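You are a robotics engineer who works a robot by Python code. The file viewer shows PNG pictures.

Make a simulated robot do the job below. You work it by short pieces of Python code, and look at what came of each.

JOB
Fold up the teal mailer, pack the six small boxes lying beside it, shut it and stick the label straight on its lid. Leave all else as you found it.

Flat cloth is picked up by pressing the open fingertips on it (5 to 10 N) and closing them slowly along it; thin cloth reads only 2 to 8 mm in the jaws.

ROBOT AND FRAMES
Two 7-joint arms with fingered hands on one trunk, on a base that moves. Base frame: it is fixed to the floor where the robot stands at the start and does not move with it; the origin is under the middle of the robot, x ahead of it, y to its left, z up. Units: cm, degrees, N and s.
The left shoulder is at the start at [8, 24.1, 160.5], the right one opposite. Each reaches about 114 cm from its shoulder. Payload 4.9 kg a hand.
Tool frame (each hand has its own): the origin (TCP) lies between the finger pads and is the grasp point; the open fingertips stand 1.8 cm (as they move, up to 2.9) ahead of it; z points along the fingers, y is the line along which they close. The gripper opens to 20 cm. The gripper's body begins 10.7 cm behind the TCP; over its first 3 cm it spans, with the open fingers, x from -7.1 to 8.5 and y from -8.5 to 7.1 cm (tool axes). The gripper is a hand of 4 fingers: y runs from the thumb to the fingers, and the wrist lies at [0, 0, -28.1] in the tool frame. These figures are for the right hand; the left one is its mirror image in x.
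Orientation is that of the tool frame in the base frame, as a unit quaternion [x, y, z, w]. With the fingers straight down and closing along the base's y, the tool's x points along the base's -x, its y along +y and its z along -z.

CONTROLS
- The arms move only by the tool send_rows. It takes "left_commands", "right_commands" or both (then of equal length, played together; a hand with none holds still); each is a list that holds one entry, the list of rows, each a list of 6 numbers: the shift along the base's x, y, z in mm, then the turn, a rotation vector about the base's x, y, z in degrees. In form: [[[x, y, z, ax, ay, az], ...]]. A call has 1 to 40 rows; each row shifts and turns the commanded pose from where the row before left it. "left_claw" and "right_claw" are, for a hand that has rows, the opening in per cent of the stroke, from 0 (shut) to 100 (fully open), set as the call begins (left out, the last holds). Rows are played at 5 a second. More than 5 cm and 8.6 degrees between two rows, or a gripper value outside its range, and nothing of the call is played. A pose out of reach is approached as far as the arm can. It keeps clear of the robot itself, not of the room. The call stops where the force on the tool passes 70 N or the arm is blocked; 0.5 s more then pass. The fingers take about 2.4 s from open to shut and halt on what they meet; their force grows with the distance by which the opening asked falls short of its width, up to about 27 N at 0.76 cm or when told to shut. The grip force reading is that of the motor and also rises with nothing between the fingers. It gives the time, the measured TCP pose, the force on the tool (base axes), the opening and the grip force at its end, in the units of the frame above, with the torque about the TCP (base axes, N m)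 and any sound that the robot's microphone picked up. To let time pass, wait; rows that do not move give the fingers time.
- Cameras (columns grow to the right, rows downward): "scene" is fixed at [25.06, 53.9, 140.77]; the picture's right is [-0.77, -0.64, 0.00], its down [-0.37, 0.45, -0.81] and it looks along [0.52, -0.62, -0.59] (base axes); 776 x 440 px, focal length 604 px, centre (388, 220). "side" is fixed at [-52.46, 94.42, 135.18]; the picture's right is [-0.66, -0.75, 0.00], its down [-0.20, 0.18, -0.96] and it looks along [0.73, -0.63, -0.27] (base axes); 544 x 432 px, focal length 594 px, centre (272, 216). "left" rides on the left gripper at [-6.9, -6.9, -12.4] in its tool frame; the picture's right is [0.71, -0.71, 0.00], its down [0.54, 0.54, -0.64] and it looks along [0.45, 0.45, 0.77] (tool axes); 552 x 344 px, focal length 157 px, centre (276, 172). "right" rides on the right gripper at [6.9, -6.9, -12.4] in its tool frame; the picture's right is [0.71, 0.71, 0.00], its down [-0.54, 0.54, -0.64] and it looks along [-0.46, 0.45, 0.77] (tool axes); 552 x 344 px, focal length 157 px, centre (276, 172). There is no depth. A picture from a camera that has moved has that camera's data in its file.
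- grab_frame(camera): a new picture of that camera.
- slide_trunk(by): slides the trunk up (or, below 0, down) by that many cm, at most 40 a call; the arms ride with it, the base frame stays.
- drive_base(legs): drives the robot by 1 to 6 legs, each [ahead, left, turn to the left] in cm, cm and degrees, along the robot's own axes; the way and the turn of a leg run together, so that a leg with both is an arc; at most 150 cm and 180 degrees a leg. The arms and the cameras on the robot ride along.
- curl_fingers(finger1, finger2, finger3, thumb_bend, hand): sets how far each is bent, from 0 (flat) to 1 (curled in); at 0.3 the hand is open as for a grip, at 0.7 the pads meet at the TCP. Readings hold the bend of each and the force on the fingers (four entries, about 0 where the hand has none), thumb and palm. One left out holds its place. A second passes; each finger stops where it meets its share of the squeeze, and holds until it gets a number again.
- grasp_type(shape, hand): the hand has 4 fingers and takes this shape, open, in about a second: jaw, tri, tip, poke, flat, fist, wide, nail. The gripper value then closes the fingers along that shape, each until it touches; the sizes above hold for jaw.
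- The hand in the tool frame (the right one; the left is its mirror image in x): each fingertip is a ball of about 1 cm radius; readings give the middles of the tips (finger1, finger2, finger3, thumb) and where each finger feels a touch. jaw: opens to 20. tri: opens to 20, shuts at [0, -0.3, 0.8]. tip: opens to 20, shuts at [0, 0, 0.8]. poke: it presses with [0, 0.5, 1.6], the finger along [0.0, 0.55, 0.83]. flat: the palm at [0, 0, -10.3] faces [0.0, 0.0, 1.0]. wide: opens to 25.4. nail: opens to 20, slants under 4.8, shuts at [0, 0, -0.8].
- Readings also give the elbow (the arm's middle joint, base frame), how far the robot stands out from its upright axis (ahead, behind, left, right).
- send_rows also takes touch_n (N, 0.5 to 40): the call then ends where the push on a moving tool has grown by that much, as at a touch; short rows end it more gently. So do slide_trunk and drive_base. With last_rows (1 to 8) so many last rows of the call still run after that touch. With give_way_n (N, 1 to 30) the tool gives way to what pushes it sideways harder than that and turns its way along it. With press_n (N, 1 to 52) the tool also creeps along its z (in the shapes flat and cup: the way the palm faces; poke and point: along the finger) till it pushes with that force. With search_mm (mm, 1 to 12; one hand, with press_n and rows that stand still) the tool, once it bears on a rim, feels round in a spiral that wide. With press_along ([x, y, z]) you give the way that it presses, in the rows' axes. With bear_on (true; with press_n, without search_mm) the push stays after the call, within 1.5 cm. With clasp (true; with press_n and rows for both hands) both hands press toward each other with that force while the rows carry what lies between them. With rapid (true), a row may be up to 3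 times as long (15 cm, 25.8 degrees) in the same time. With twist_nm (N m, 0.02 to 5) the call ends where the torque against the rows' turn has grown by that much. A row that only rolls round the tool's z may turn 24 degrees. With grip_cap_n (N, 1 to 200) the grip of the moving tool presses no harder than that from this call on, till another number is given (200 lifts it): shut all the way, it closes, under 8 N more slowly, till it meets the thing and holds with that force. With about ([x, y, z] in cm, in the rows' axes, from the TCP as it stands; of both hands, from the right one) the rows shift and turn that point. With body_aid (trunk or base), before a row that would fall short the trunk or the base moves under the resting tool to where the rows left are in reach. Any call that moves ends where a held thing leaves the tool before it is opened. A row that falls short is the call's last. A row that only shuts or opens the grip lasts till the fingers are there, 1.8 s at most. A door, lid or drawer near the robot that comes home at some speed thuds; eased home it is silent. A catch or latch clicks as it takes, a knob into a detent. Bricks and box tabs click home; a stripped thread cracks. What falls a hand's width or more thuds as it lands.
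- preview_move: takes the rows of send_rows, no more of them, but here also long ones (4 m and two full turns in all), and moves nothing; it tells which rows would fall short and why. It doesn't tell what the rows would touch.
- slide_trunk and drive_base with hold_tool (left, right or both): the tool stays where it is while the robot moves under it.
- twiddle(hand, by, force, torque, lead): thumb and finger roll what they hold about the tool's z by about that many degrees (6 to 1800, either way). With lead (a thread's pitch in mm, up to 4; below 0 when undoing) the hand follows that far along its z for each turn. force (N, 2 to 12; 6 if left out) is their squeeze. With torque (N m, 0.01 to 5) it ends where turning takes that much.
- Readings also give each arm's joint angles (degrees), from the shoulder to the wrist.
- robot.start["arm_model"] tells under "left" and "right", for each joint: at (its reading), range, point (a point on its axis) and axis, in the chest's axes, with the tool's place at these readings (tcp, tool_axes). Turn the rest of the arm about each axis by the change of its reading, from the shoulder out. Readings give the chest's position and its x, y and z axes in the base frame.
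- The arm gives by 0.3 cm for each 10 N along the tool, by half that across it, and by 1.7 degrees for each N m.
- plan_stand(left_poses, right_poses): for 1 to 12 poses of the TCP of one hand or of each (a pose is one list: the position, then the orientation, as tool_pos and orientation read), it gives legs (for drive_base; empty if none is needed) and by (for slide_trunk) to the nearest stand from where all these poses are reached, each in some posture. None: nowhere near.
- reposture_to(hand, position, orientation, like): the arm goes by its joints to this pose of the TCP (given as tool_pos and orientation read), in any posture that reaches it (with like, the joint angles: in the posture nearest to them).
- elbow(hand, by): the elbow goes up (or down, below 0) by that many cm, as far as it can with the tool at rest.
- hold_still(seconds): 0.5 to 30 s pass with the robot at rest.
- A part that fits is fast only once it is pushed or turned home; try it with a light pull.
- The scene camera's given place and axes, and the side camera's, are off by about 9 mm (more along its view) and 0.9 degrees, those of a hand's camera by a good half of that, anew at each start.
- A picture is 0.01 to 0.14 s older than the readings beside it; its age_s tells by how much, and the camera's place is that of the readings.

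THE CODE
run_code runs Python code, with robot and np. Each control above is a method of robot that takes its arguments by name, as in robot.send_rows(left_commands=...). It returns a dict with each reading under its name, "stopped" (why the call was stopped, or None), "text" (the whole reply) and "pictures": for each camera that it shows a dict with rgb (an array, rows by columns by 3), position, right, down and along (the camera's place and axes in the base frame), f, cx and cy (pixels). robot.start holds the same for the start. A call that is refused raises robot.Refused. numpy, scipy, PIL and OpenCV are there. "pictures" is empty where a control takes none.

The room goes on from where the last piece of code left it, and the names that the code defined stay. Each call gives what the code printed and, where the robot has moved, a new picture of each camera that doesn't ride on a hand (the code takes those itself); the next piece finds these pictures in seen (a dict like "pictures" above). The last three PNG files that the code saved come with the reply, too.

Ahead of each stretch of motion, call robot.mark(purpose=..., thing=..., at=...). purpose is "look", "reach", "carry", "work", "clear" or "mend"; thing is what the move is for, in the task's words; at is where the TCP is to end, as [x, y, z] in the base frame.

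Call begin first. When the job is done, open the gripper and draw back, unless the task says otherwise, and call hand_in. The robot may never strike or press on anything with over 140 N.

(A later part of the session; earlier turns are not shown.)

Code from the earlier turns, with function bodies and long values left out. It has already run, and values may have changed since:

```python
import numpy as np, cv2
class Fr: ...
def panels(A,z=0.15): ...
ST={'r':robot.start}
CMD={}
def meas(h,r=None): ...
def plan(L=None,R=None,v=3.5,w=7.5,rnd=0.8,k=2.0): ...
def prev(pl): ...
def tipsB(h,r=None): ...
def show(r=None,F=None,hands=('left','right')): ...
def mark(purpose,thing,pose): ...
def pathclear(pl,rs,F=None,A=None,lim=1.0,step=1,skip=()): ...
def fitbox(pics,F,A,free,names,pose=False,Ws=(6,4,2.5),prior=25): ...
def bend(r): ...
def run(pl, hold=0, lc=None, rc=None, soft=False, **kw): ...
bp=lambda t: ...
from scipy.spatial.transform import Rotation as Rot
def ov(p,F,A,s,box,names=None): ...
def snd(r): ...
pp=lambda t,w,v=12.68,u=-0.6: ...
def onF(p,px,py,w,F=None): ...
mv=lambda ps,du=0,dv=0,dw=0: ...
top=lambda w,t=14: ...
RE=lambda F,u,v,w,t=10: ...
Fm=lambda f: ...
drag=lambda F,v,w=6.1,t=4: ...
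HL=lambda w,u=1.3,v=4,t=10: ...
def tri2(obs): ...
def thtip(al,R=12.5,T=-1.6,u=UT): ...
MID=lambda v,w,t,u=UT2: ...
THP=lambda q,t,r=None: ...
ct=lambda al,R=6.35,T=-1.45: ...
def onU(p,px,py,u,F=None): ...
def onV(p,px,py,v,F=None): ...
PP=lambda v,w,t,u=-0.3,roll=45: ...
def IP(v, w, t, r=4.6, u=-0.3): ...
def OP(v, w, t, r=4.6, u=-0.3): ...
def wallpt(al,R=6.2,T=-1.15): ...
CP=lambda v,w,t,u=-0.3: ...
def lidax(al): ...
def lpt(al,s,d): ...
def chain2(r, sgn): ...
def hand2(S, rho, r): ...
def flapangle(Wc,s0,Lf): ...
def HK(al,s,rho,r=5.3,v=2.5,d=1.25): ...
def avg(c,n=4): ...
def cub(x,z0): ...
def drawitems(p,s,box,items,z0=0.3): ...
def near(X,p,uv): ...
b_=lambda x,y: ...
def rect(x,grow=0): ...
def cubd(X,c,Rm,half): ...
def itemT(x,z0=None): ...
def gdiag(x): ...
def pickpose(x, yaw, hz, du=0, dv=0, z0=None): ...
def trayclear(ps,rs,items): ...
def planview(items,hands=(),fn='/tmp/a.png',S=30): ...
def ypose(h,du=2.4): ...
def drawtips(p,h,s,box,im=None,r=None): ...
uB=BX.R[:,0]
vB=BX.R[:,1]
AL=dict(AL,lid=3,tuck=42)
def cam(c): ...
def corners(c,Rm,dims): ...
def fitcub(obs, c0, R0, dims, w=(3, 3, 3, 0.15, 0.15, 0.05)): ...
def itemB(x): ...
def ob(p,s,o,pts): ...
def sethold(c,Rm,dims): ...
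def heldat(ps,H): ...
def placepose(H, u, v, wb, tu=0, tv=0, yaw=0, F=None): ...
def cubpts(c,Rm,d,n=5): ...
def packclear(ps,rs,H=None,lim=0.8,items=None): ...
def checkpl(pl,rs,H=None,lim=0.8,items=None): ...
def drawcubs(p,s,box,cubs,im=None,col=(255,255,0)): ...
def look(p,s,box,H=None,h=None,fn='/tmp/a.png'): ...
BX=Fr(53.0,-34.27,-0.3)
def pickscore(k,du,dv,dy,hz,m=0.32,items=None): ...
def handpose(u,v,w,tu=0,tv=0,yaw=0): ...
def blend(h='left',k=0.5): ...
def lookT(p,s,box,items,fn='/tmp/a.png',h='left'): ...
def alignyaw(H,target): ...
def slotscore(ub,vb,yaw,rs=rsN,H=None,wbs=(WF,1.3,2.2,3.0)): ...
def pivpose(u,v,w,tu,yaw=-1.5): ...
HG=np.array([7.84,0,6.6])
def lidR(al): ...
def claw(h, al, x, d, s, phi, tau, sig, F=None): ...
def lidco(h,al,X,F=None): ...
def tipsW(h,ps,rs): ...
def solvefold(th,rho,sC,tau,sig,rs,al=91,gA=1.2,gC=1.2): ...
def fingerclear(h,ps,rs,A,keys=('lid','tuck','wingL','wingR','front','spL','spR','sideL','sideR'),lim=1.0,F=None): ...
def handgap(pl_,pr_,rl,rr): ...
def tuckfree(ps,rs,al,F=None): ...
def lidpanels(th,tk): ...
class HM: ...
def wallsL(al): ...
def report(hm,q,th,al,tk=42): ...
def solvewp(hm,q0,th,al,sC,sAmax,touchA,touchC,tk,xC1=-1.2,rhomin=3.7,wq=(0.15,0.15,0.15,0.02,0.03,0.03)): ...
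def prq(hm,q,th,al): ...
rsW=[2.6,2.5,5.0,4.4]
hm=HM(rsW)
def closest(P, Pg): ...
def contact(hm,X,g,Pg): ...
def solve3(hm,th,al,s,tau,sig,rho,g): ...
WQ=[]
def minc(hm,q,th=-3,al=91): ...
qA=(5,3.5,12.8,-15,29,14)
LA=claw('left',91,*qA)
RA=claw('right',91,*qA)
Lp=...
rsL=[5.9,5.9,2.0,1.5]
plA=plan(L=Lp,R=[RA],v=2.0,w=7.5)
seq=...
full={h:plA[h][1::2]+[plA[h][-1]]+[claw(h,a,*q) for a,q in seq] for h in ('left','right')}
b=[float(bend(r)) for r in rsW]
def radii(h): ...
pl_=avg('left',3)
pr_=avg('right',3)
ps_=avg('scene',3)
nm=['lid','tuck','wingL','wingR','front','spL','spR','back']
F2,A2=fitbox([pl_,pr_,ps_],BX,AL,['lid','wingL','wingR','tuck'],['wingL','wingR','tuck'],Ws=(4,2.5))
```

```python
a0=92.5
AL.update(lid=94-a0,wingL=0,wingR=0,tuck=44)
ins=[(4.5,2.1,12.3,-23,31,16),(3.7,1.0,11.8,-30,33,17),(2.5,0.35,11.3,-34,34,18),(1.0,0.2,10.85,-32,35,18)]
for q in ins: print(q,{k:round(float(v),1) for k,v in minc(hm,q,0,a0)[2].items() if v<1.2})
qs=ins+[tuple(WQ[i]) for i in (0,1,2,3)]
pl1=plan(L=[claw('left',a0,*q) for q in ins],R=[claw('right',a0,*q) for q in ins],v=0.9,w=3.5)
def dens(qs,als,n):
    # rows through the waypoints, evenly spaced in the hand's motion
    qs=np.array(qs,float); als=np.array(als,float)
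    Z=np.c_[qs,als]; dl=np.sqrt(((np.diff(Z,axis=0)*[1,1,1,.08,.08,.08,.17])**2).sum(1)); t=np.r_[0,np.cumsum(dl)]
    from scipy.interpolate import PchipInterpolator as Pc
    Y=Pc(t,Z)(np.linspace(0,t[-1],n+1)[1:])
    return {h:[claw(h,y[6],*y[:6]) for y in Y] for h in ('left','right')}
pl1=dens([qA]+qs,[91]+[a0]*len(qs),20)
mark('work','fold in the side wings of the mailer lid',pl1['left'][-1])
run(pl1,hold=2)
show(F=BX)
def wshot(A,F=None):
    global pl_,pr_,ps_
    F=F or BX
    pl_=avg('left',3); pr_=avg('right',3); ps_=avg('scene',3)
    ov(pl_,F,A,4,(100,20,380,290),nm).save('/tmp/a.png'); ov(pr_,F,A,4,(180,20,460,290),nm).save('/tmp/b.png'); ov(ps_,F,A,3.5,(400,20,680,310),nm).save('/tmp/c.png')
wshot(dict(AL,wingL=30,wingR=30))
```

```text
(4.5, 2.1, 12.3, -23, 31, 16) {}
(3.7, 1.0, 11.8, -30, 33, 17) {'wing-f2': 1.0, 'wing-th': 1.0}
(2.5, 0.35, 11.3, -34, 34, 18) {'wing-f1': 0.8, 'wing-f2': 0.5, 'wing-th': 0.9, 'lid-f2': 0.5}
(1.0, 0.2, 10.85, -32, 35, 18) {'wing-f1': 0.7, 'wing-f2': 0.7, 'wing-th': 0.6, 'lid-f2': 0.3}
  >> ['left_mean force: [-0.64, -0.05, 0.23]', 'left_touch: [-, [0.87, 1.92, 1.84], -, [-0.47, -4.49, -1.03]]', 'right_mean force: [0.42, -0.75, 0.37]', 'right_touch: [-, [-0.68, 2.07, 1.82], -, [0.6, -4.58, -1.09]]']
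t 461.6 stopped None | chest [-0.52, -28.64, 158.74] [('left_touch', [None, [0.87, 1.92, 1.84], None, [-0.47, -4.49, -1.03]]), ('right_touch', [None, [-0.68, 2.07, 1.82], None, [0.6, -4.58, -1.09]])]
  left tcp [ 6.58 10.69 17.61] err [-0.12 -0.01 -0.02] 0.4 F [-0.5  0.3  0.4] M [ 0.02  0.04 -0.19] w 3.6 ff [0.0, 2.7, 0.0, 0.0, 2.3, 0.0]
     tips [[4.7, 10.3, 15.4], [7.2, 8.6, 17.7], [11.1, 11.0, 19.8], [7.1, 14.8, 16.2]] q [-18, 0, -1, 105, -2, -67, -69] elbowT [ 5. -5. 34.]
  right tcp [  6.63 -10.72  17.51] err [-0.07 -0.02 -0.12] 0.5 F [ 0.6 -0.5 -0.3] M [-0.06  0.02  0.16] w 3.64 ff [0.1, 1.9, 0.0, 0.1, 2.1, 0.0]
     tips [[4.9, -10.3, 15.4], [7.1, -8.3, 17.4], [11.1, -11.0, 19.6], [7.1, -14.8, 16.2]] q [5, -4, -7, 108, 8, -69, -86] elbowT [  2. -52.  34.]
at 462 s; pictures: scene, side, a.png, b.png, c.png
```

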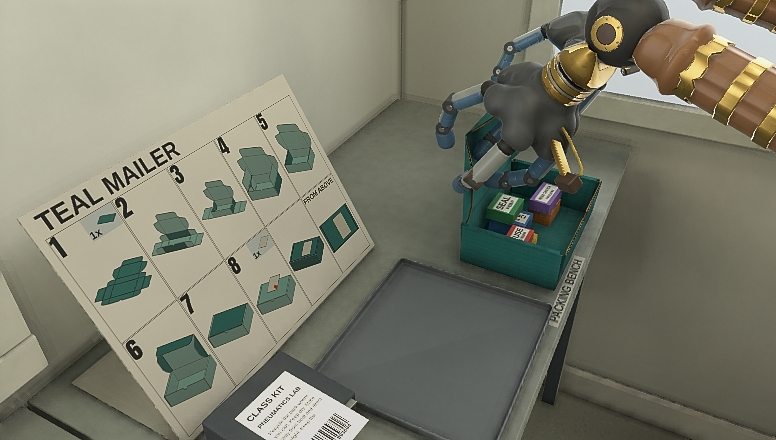

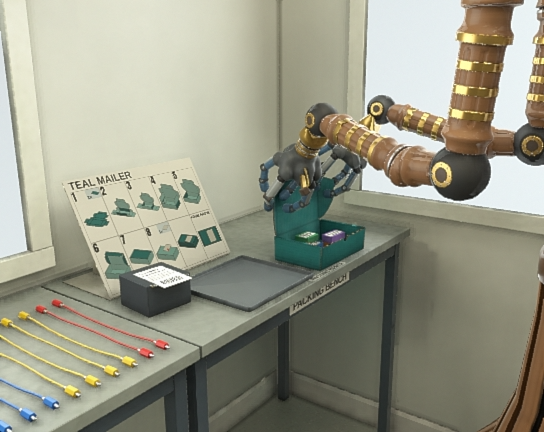

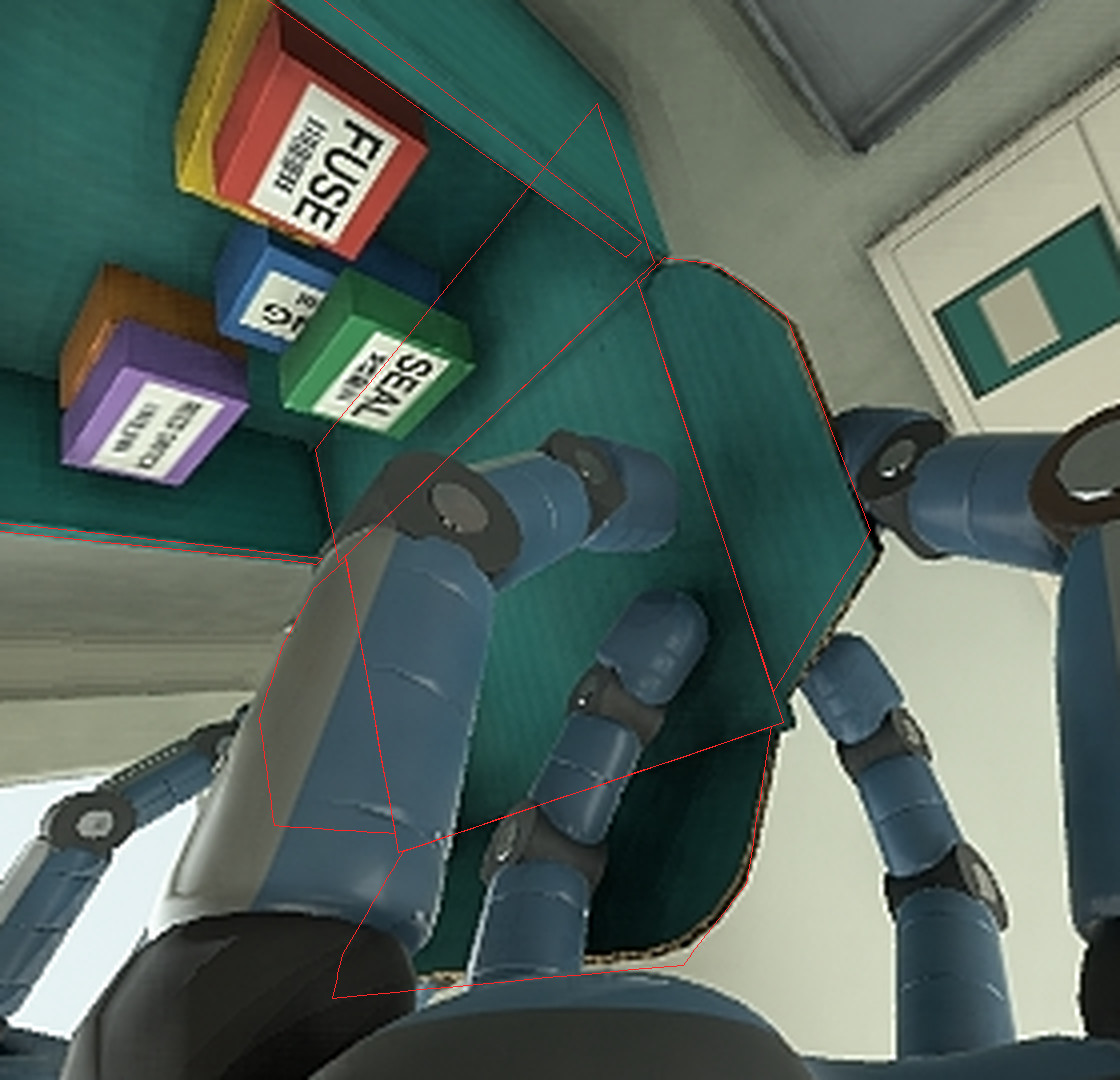

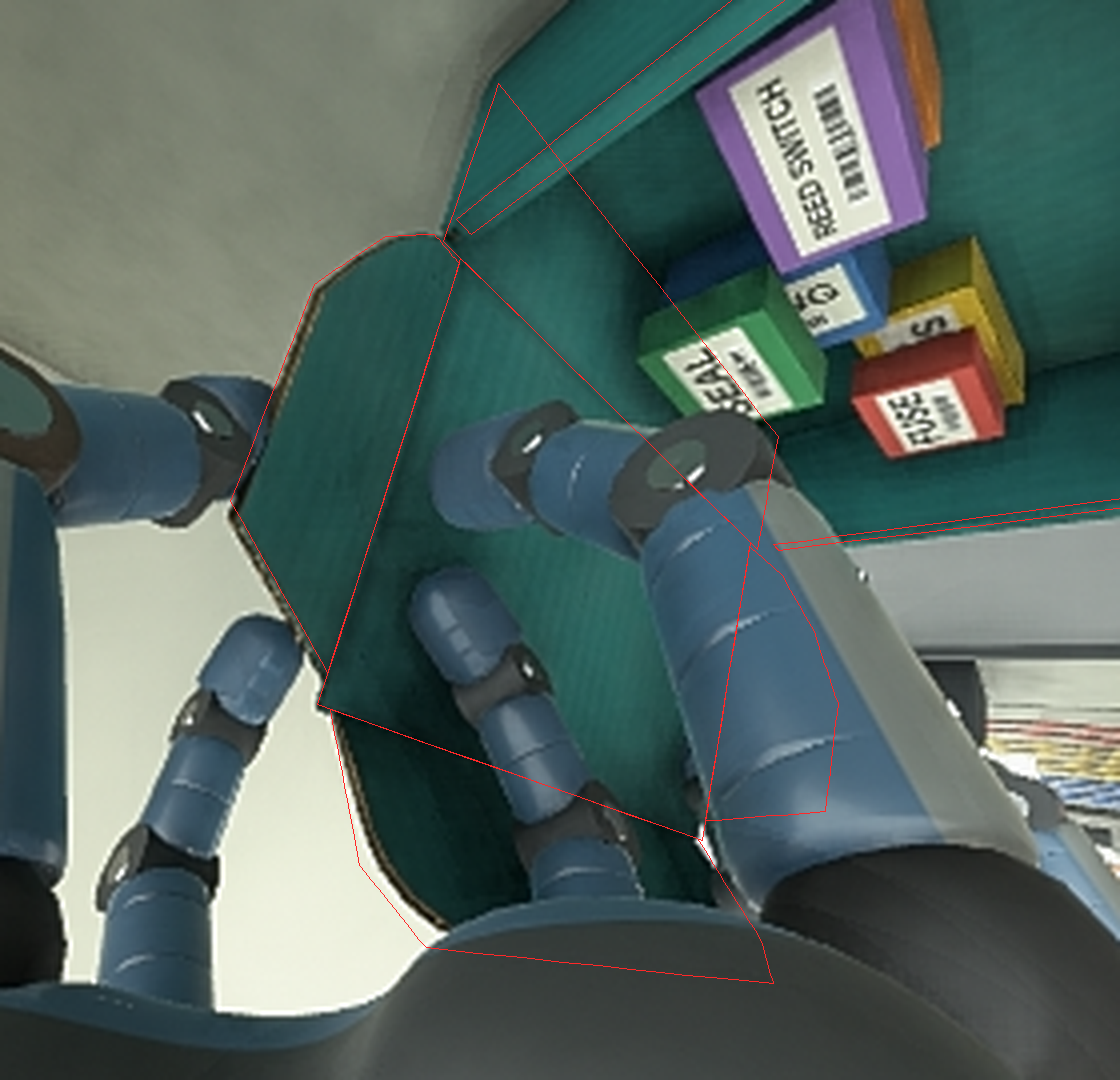

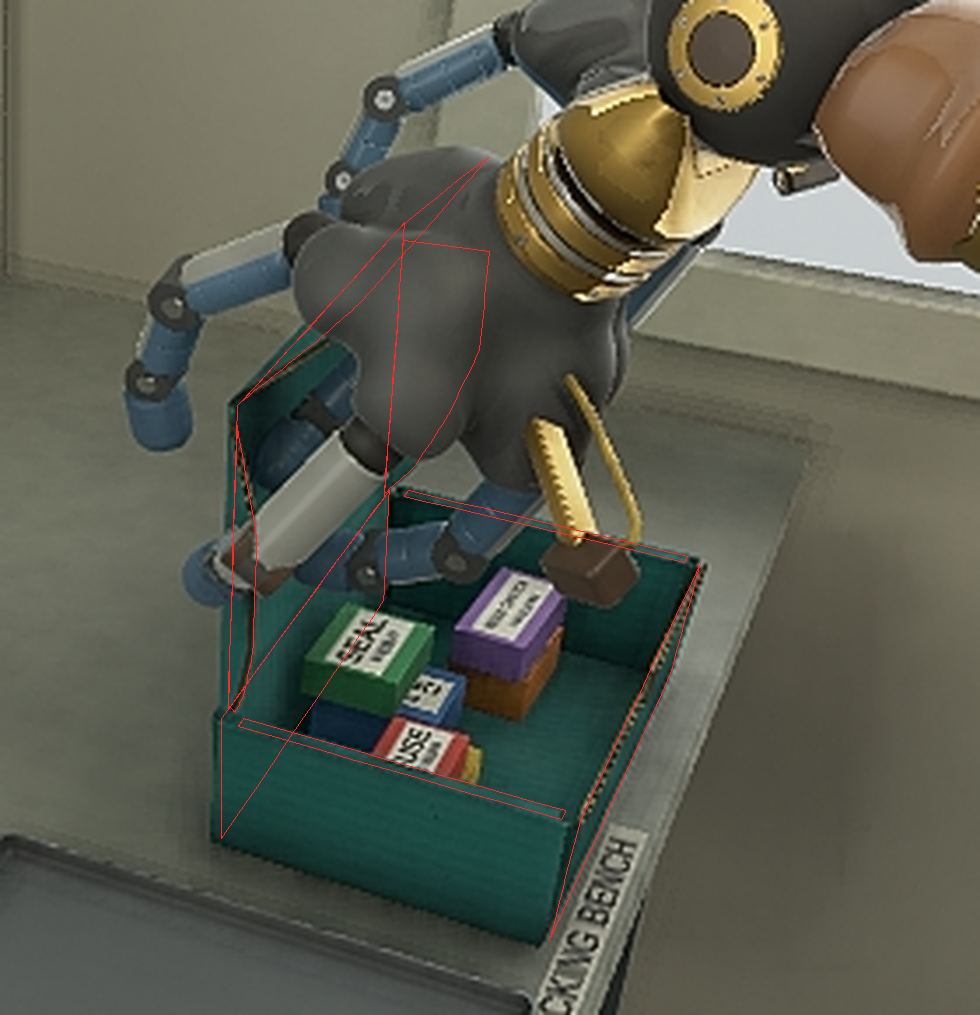

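```python
A1=dict(AL,wingL=30,wingR=30,tuck=50)
F2,A2=fitbox([pl_,pr_,ps_],BX,A1,['lid','wingL','wingR','tuck'],['wingL','wingR','tuck','sideL','sideR','front'],pose=True,Ws=(4,2.5))
print(BX.a,BX.b,BX.h)
ov(pl_,F2,A2,2.4,(0,0,552,344),nm+['sideL','sideR']).save('/tmp/a.png'); ov(pr_,F2,A2,2.4,(0,0,552,344),nm+['sideL','sideR']).save('/tmp/b.png'); ov(ps_,F2,A2,3.5,(400,20,680,310),nm+['sideL']).save('/tmp/c.png')
for q in WQ[4:]: 
    X,o=report(hm,q,60,92,50); print(round(o['tuck-f2'],2),end=' ')
```

```text
fit {'lid': (1.6, 0.5), 'wingL': (34.7, 0.9), 'wingR': (32.1, 1.1), 'tuck': (52.0, 1.1), 'a': (53.1, 0.1), 'b': (-34.0, 0.1), 'h': (-0.6, 0.3)} 102 0.76
53.0 -34.27 -0.3
-0.31 -0.7 -0.96 -1.02 -0.94
at 462 s; pictures: a.png, b.png, c.png
```

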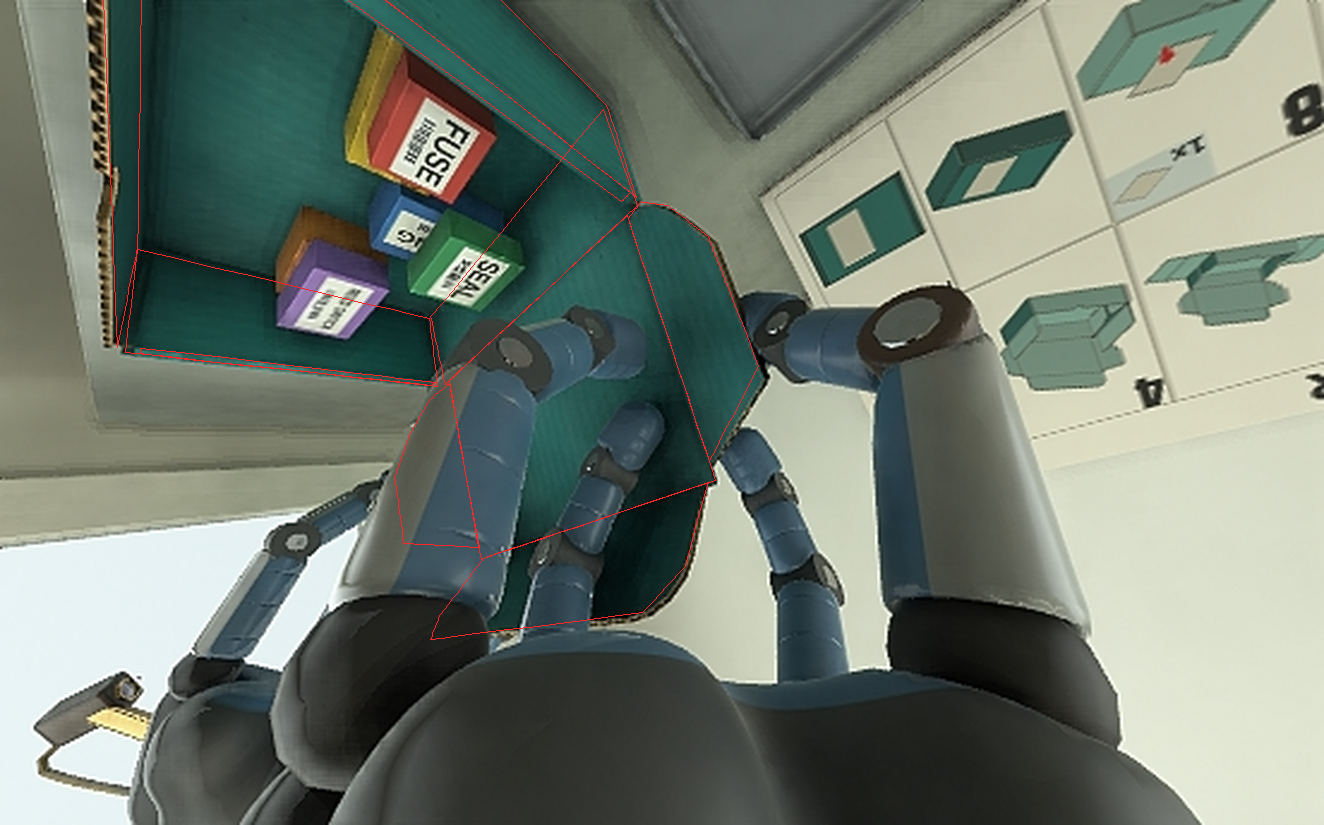

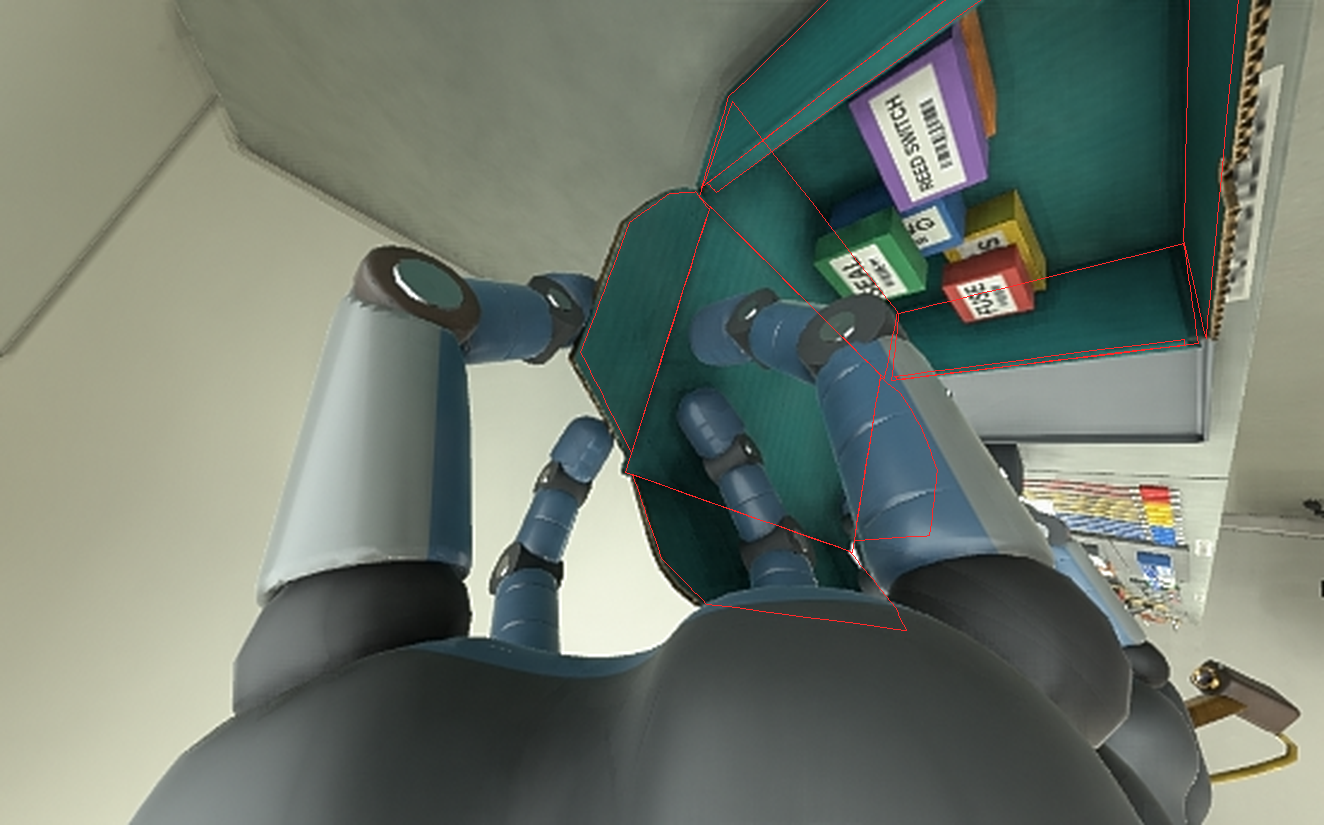

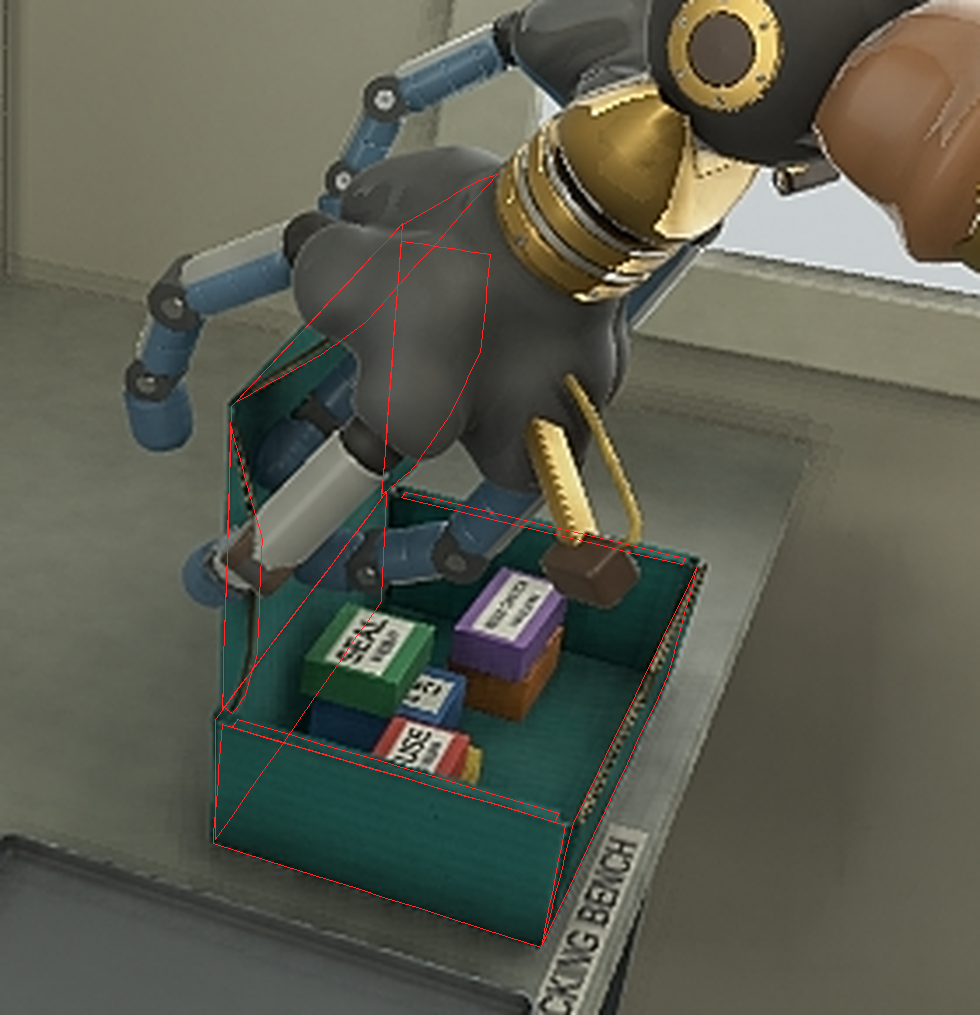

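```python
def setBX(F):
    global BX,uB,vB
    BX=F; uB=BX.R[:,0].copy(); vB=BX.R[:,1].copy()
setBX(Fr(53.08,-34.08,-0.5))
pl2=dens([tuple(q) for q in WQ[3:]],[92.5,92.3,92,91.5,91,90.5],13)
run(pl2,hold=2)
show(F=BX)
A1=dict(AL,lid=3.5,wingL=96,wingR=96,tuck=45)
wshot(A1)
```

```text
>> ['left_touch: [-, [0.38, 2.2, 1.86], -, [-0.62, -4.44, -1.1]]', 'right_touch: [-, -, -, [0.64, -4.96, -0.77]]', 'stopped in row 4 (left hand): the held thing left the tool; the commanded pose is now the measured one']
  >> ['left_touch: [-, [0.36, 2.35, 2.0], -, [-0.64, -4.2, -0.69]]', 'right_touch: [-, [-0.51, 2.17, 1.95], -, [0.63, -4.71, -1.21]]', 'stopped in row 3 (left hand): the held thing left the tool; the commanded pose is now the measured one']
  >> ['left_touch: [-, -, -, [-0.58, -3.53, 0.41]]', 'right_touch: [-, [-0.84, 2.07, 1.86], -, [0.56, -3.77, 0.65]]', 'stopped in row 6 (left hand): the held thing left the tool; the commanded pose is now the measured one']
  >> ['left_mean force: [-0.62, 2.33, 1.78]', 'left_touch: [-, -, -, [-0.41, -3.34, 0.75]]', 'right_mean force: [-0.1, -3.38, 1.26]', 'right_touch: [-, -, -, [0.39, -3.76, 0.96]]', 'stopped in row 9 (right hand): the held thing left the tool; the commanded pose is now the measured one']
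  >> ['left_mean force: [-0.05, 2.63, 1.24]', 'left_touch: [-, -, -, [-0.23, -3.28, 0.83]]', 'right_mean force: [-0.03, -2.76, 1.61]', 'right_touch: [-, -, -, [0.3, -3.66, 0.96]]']
t 469.1 stopped None | chest [-0.54, -28.63, 158.82] [('left_touch', [None, None, None, [-0.23, -3.28, 0.83]]), ('right_touch', [None, None, None, [0.3, -3.66, 0.96]])]
  left tcp [ 5.37  7.33 16.56] err [-0.04 -0.26 -0.03] 0.2 F [-0.2  2.3  1.4] M [ 0.07  0.04 -0.02] w 3.39 ff [0.0, 0.0, 0.0, 0.1, 2.4, 0.0]
     tips [[3.8, 5.8, 14.6], [6.7, 5.1, 16.9], [9.4, 9.7, 18.3], [4.5, 10.7, 14.5]] q [-21, -1, -5, 103, -9, -65, -36] elbowT [ 4. -5. 34.]
  right tcp [ 5.36 -7.57 16.55] err [-0.05  0.01 -0.04] 0.3 F [ 0.4 -2.5  1.7] M [-0.12  0.02  0.03] w 3.72 ff [0.0, 0.1, 0.0, 0.0, 2.7, 0.1]
     tips [[3.9, -6.1, 14.7], [6.6, -5.3, 16.9], [9.4, -9.9, 18.2], [4.3, -11.3, 14.2]] q [3, -6, -11, 109, 1, -64, -54] elbowT [  0. -51.  34.]
at 469 s; pictures: scene, side, a.png, b.png, c.png
```

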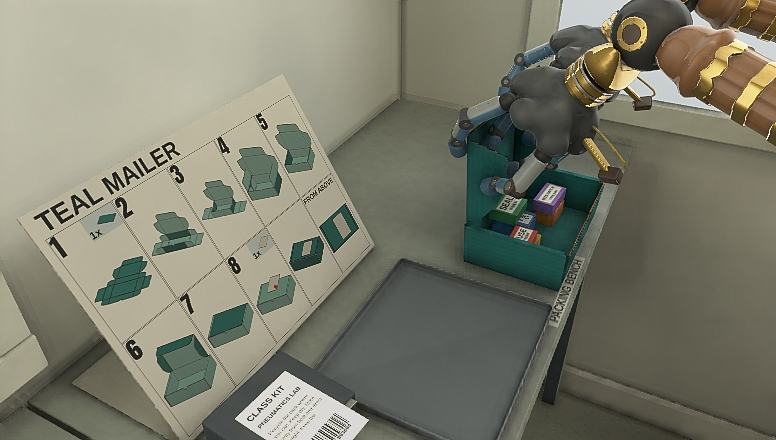

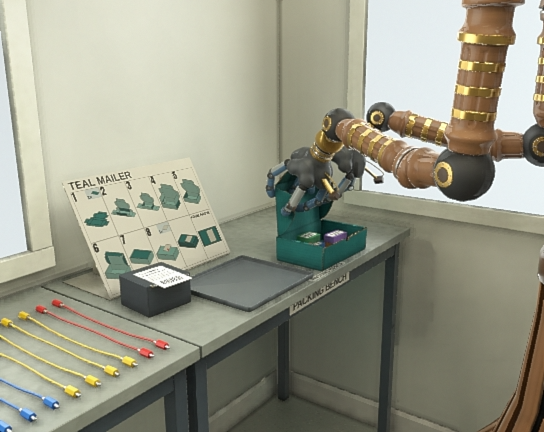

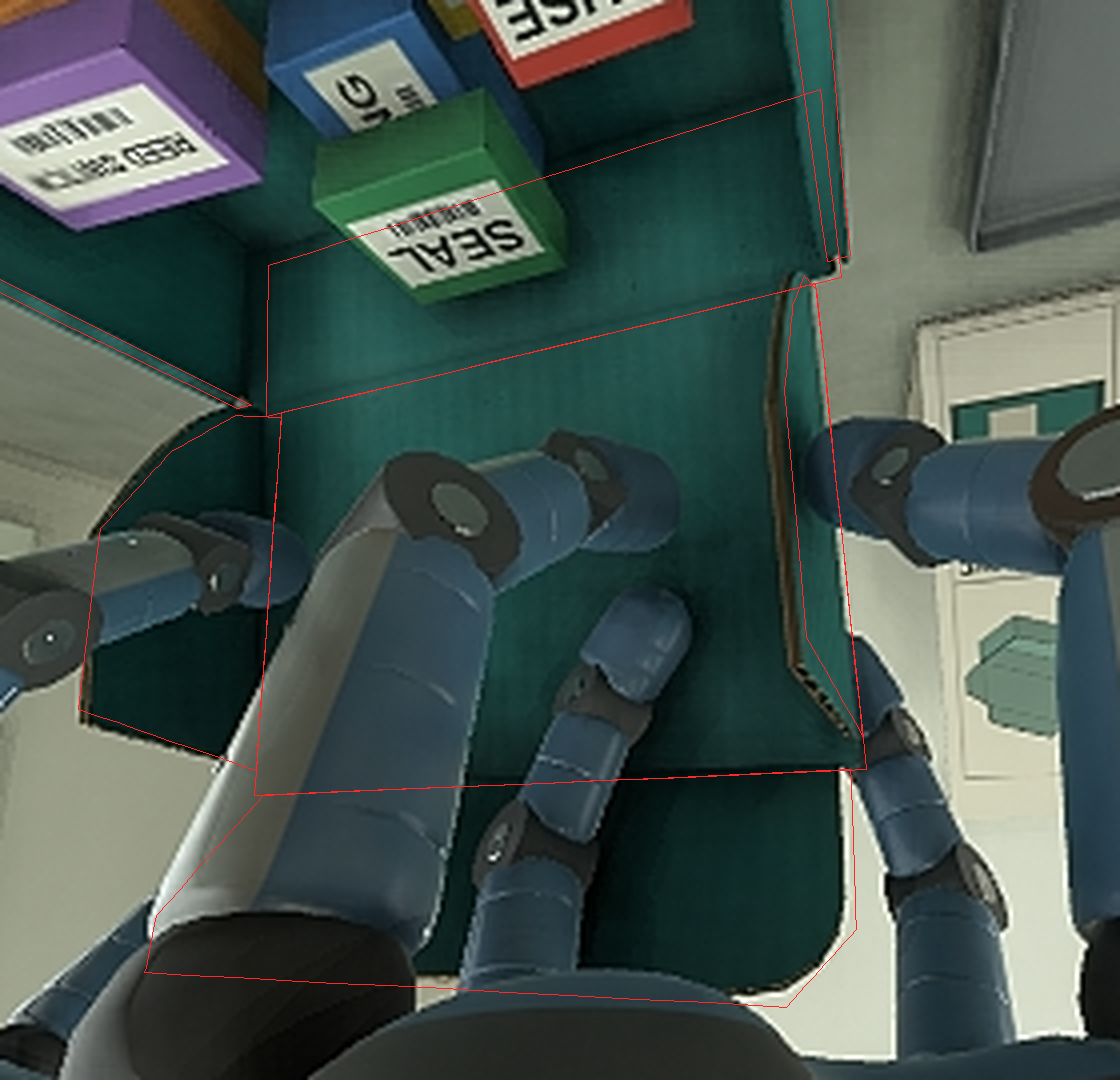

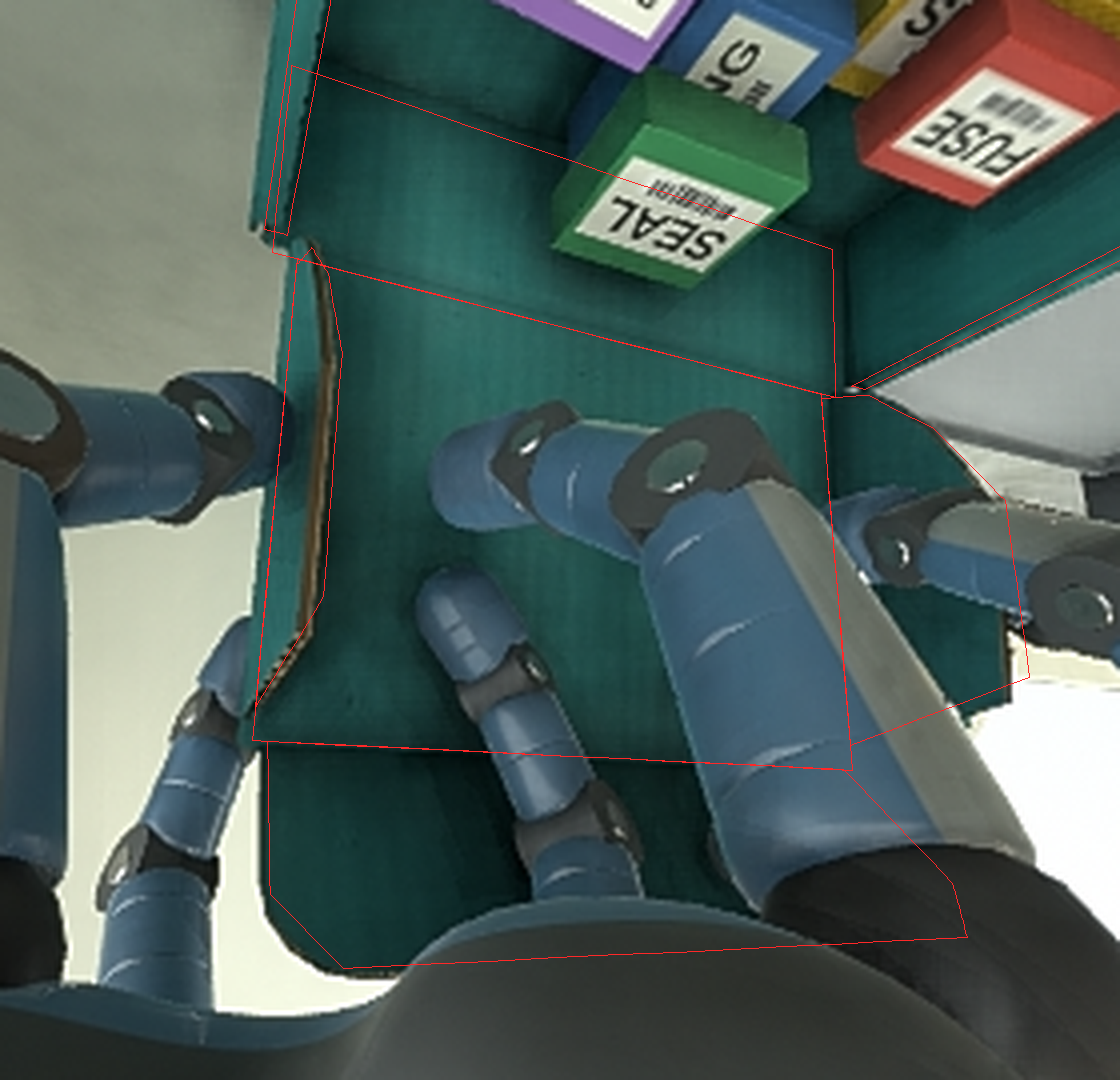

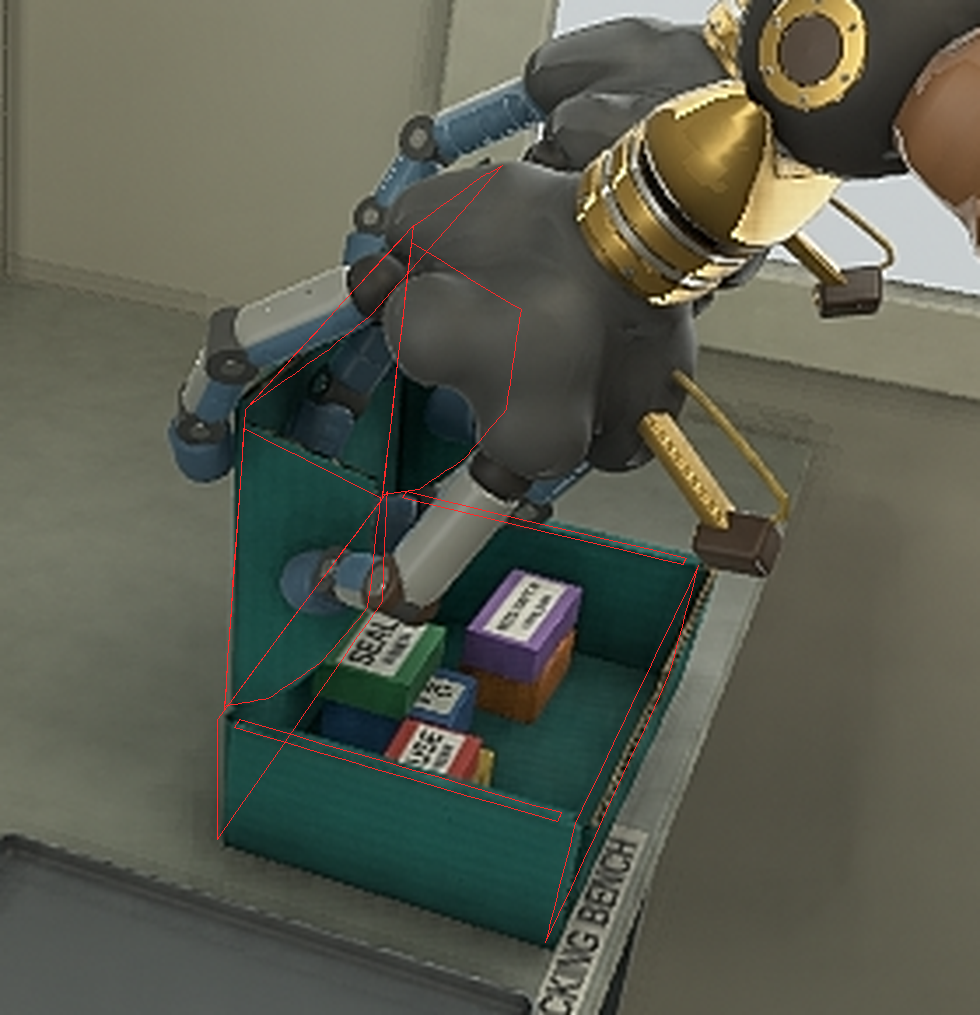

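```python
A1=dict(AL,lid=1,wingL=98,wingR=94,tuck=45,front=86)
F2,A2=fitbox([pl_,pr_,ps_],Fr(52.7,-34.2,-0.3),A1,['lid','wingL','wingR','tuck','front'],['wingL','wingR','tuck','sideL','sideR','front'],pose=True,Ws=(4,2.5))
ov(pl_,F2,A2,2.4,(0,0,552,344),nm+['sideL','sideR']).save('/tmp/a.png'); ov(pr_,F2,A2,2.4,(0,0,552,344),nm+['sideL','sideR']).save('/tmp/b.png'); ov(ps_,F2,A2,3.5,(400,20,680,310),nm+['sideL']).save('/tmp/c.png')
for h in ('left','right'): print(h,radii(h),lidco(h,94-A2['lid'],tipsB(h),F2).round(2))
```

```text
fit {'lid': (0.0, 0.5), 'wingL': (100.3, 1.1), 'wingR': (97.9, 1.0), 'tuck': (49.5, 2.2), 'front': (88.8, 1.4), 'a': (52.6, 0.1), 'b': (-34.2, 0.0), 'h': (-0.6, 0.2)} 116 0.77
left (array([2.84, 2.46, 4.99, 3.98]), array([0.73, 0.84, 0.77, 0.64])) [[-4.49  4.14  7.77]
 [-5.17  1.41 10.19]
 [-0.52 -1.23 11.86]
 [ 0.4   3.45  7.67]]
right (array([2.67, 2.5 , 4.92, 4.43]), array([0.79, 0.76, 0.83, 0.7 ])) [[-4.39  3.99  7.8 ]
 [-5.2   1.42 10.28]
 [-0.61 -1.27 11.76]
 [ 0.74  3.54  7.41]]
at 469 s; pictures: a.png, b.png, c.png
```

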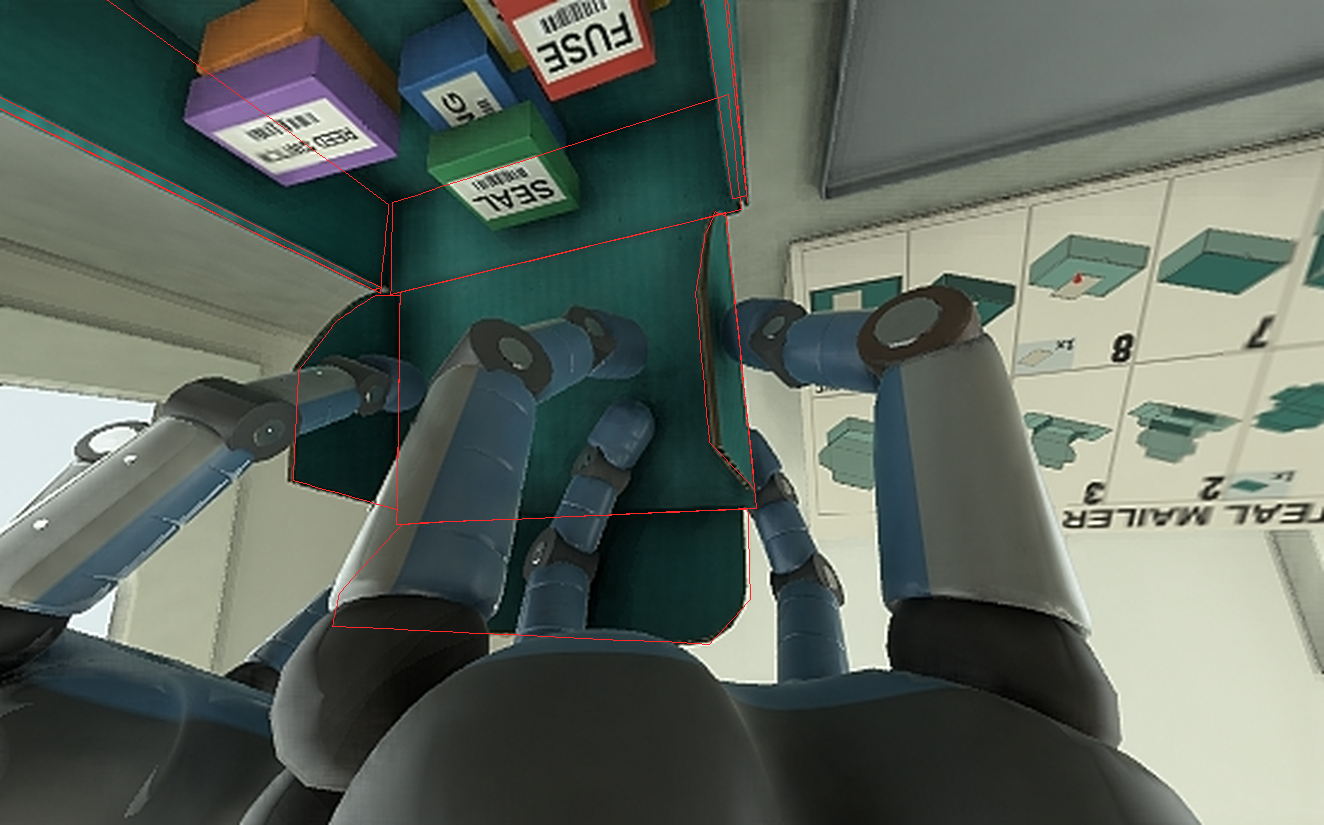

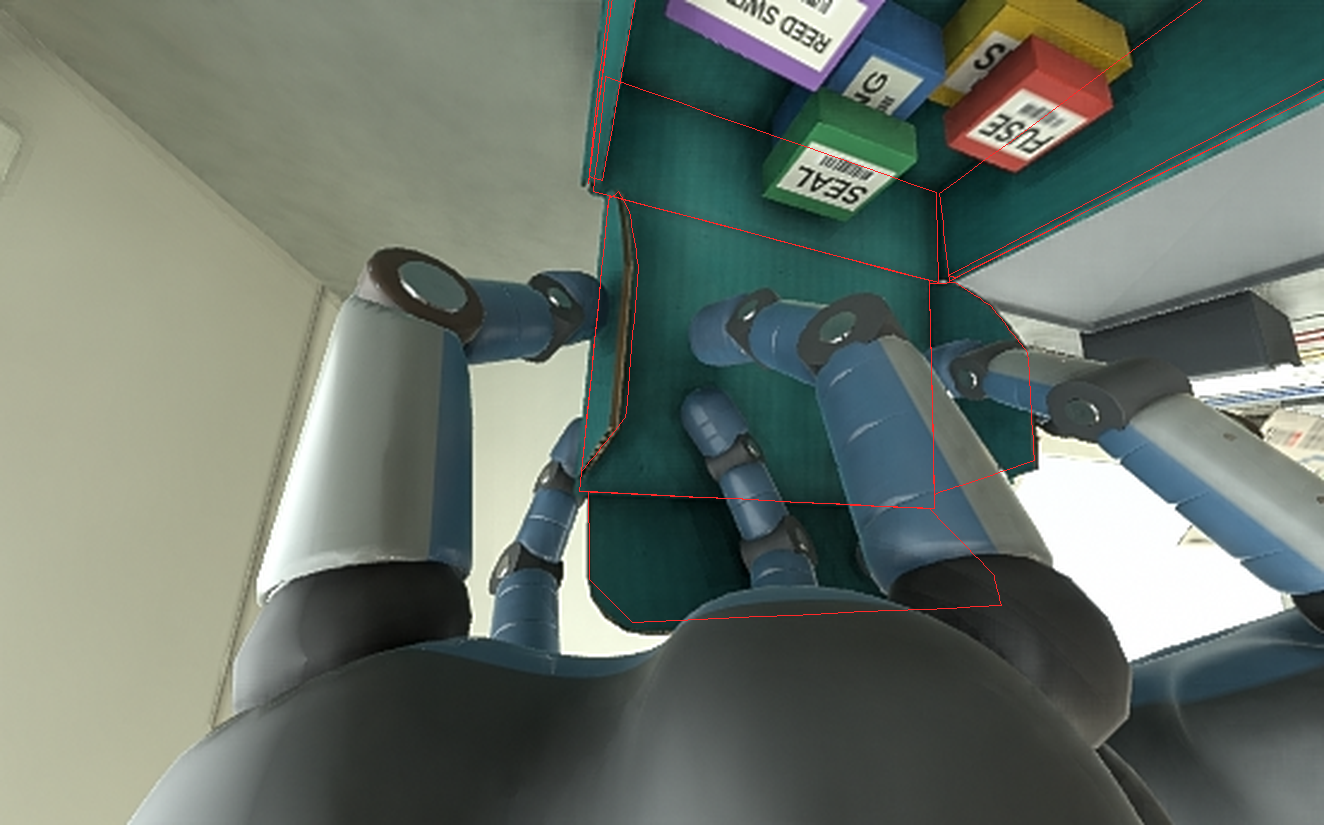

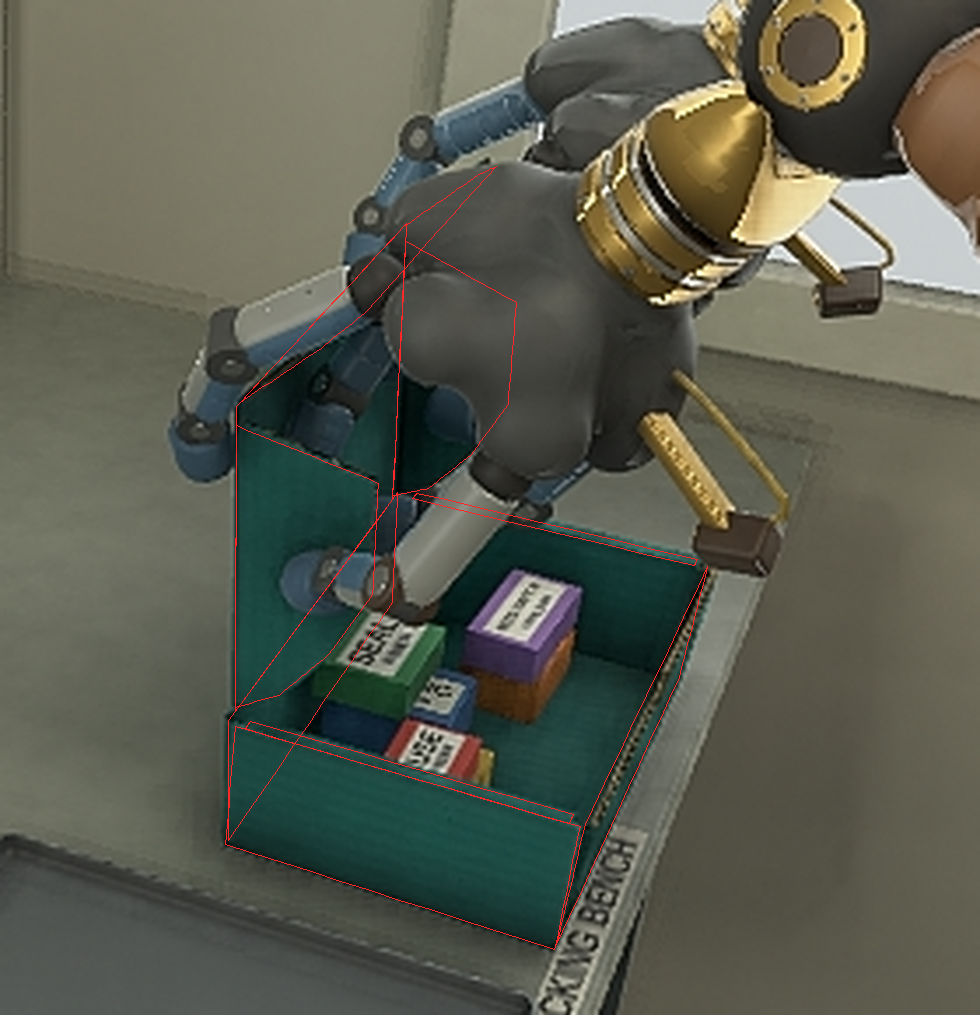

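```python
setBX(Fr(52.62,-34.2,-0.6)); AL.update(lid=0,wingL=99,wingR=97,tuck=48)
def swing(poses,al0,al1,ds,n):
    out={}
    for h,ps in poses.items():
        out[h]=[]
        for t in np.linspace(0,1,n+1)[1:]:
            al=al0+t*(al1-al0); Rm=Rot.from_rotvec(vB*np.radians(al-al0)).as_matrix(); o=BX.p(HG)
            es=BX.R@lidR(al)[0]
            out[h].append((o+Rm@(ps[0]-o)+t*ds*es,Rm@ps[1]))
    return out
pl3=swing({h:CMD[h] for h in ('left','right')},94,70,-0.35,8)
print([lidco(h,70,pl3[h][-1][0]).round(2) for h in pl3],[lidco(h,94,CMD[h][0]).round(2) for h in pl3])
mark('work','lower the mailer lid with its wings inside the walls',pl3['left'][-1])
run(pl3,hold=2)
show(F=BX)
A1=dict(AL,lid=24)
wshot(A1)
```

```text
[array([-2.68,  2.67,  9.48]), array([-2.95,  2.64,  9.48])] [array([-2.68,  2.67,  9.83]), array([-2.95,  2.64,  9.83])]
  >> ['left_mean force: [0.07, 2.53, 0.99]', 'left_touch: [-, -, [4.8, -0.26, -0.15], [-0.29, -3.24, 0.85]]', 'right_mean force: [0.73, -2.28, 0.41]', 'right_touch: [-, -, -, [0.49, -3.71, 0.93]]']
t 471.2 stopped None | chest [-0.74, -28.53, 158.81] [('left_touch', [None, None, [4.8, -0.26, -0.15], [-0.29, -3.24, 0.85]]), ('right_touch', [None, None, None, [0.49, -3.71, 0.93]])]
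  left tcp [ 2.14  7.49 14.52] err [ 0.05 -0.23 -0.07] 0.4 F [0.1 1.8 1.4] M [0.03 0.   0.02] w 3.38 ff [0.0, 0.0, 1.1, 0.0, 2.2, 0.1]
     tips [[1.5, 5.9, 12.1], [3.2, 5.3, 15.3], [5.2, 10.0, 17.6], [2.2, 10.8, 12.3]] q [-20, -14, -10, 100, -40, -32, -12] elbowT [-5. -2. 34.]
  right tcp [ 2.07 -7.39 14.62] err [-0.04  0.06  0.01] 0.3 F [-0.7 -2.2  0.2] M [-0.1   0.03 -0.02] w 3.72 ff [0.0, 0.0, 0.3, 0.1, 2.4, 0.0]
     tips [[1.5, -6.0, 12.3], [3.1, -5.2, 15.5], [5.1, -9.8, 17.8], [2.1, -11.1, 12.1]] q [2, -20, -10, 105, -2, -23, -57] elbowT [-10. -51.  36.]
at 471 s; pictures: scene, side, a.png, b.png, c.png
```

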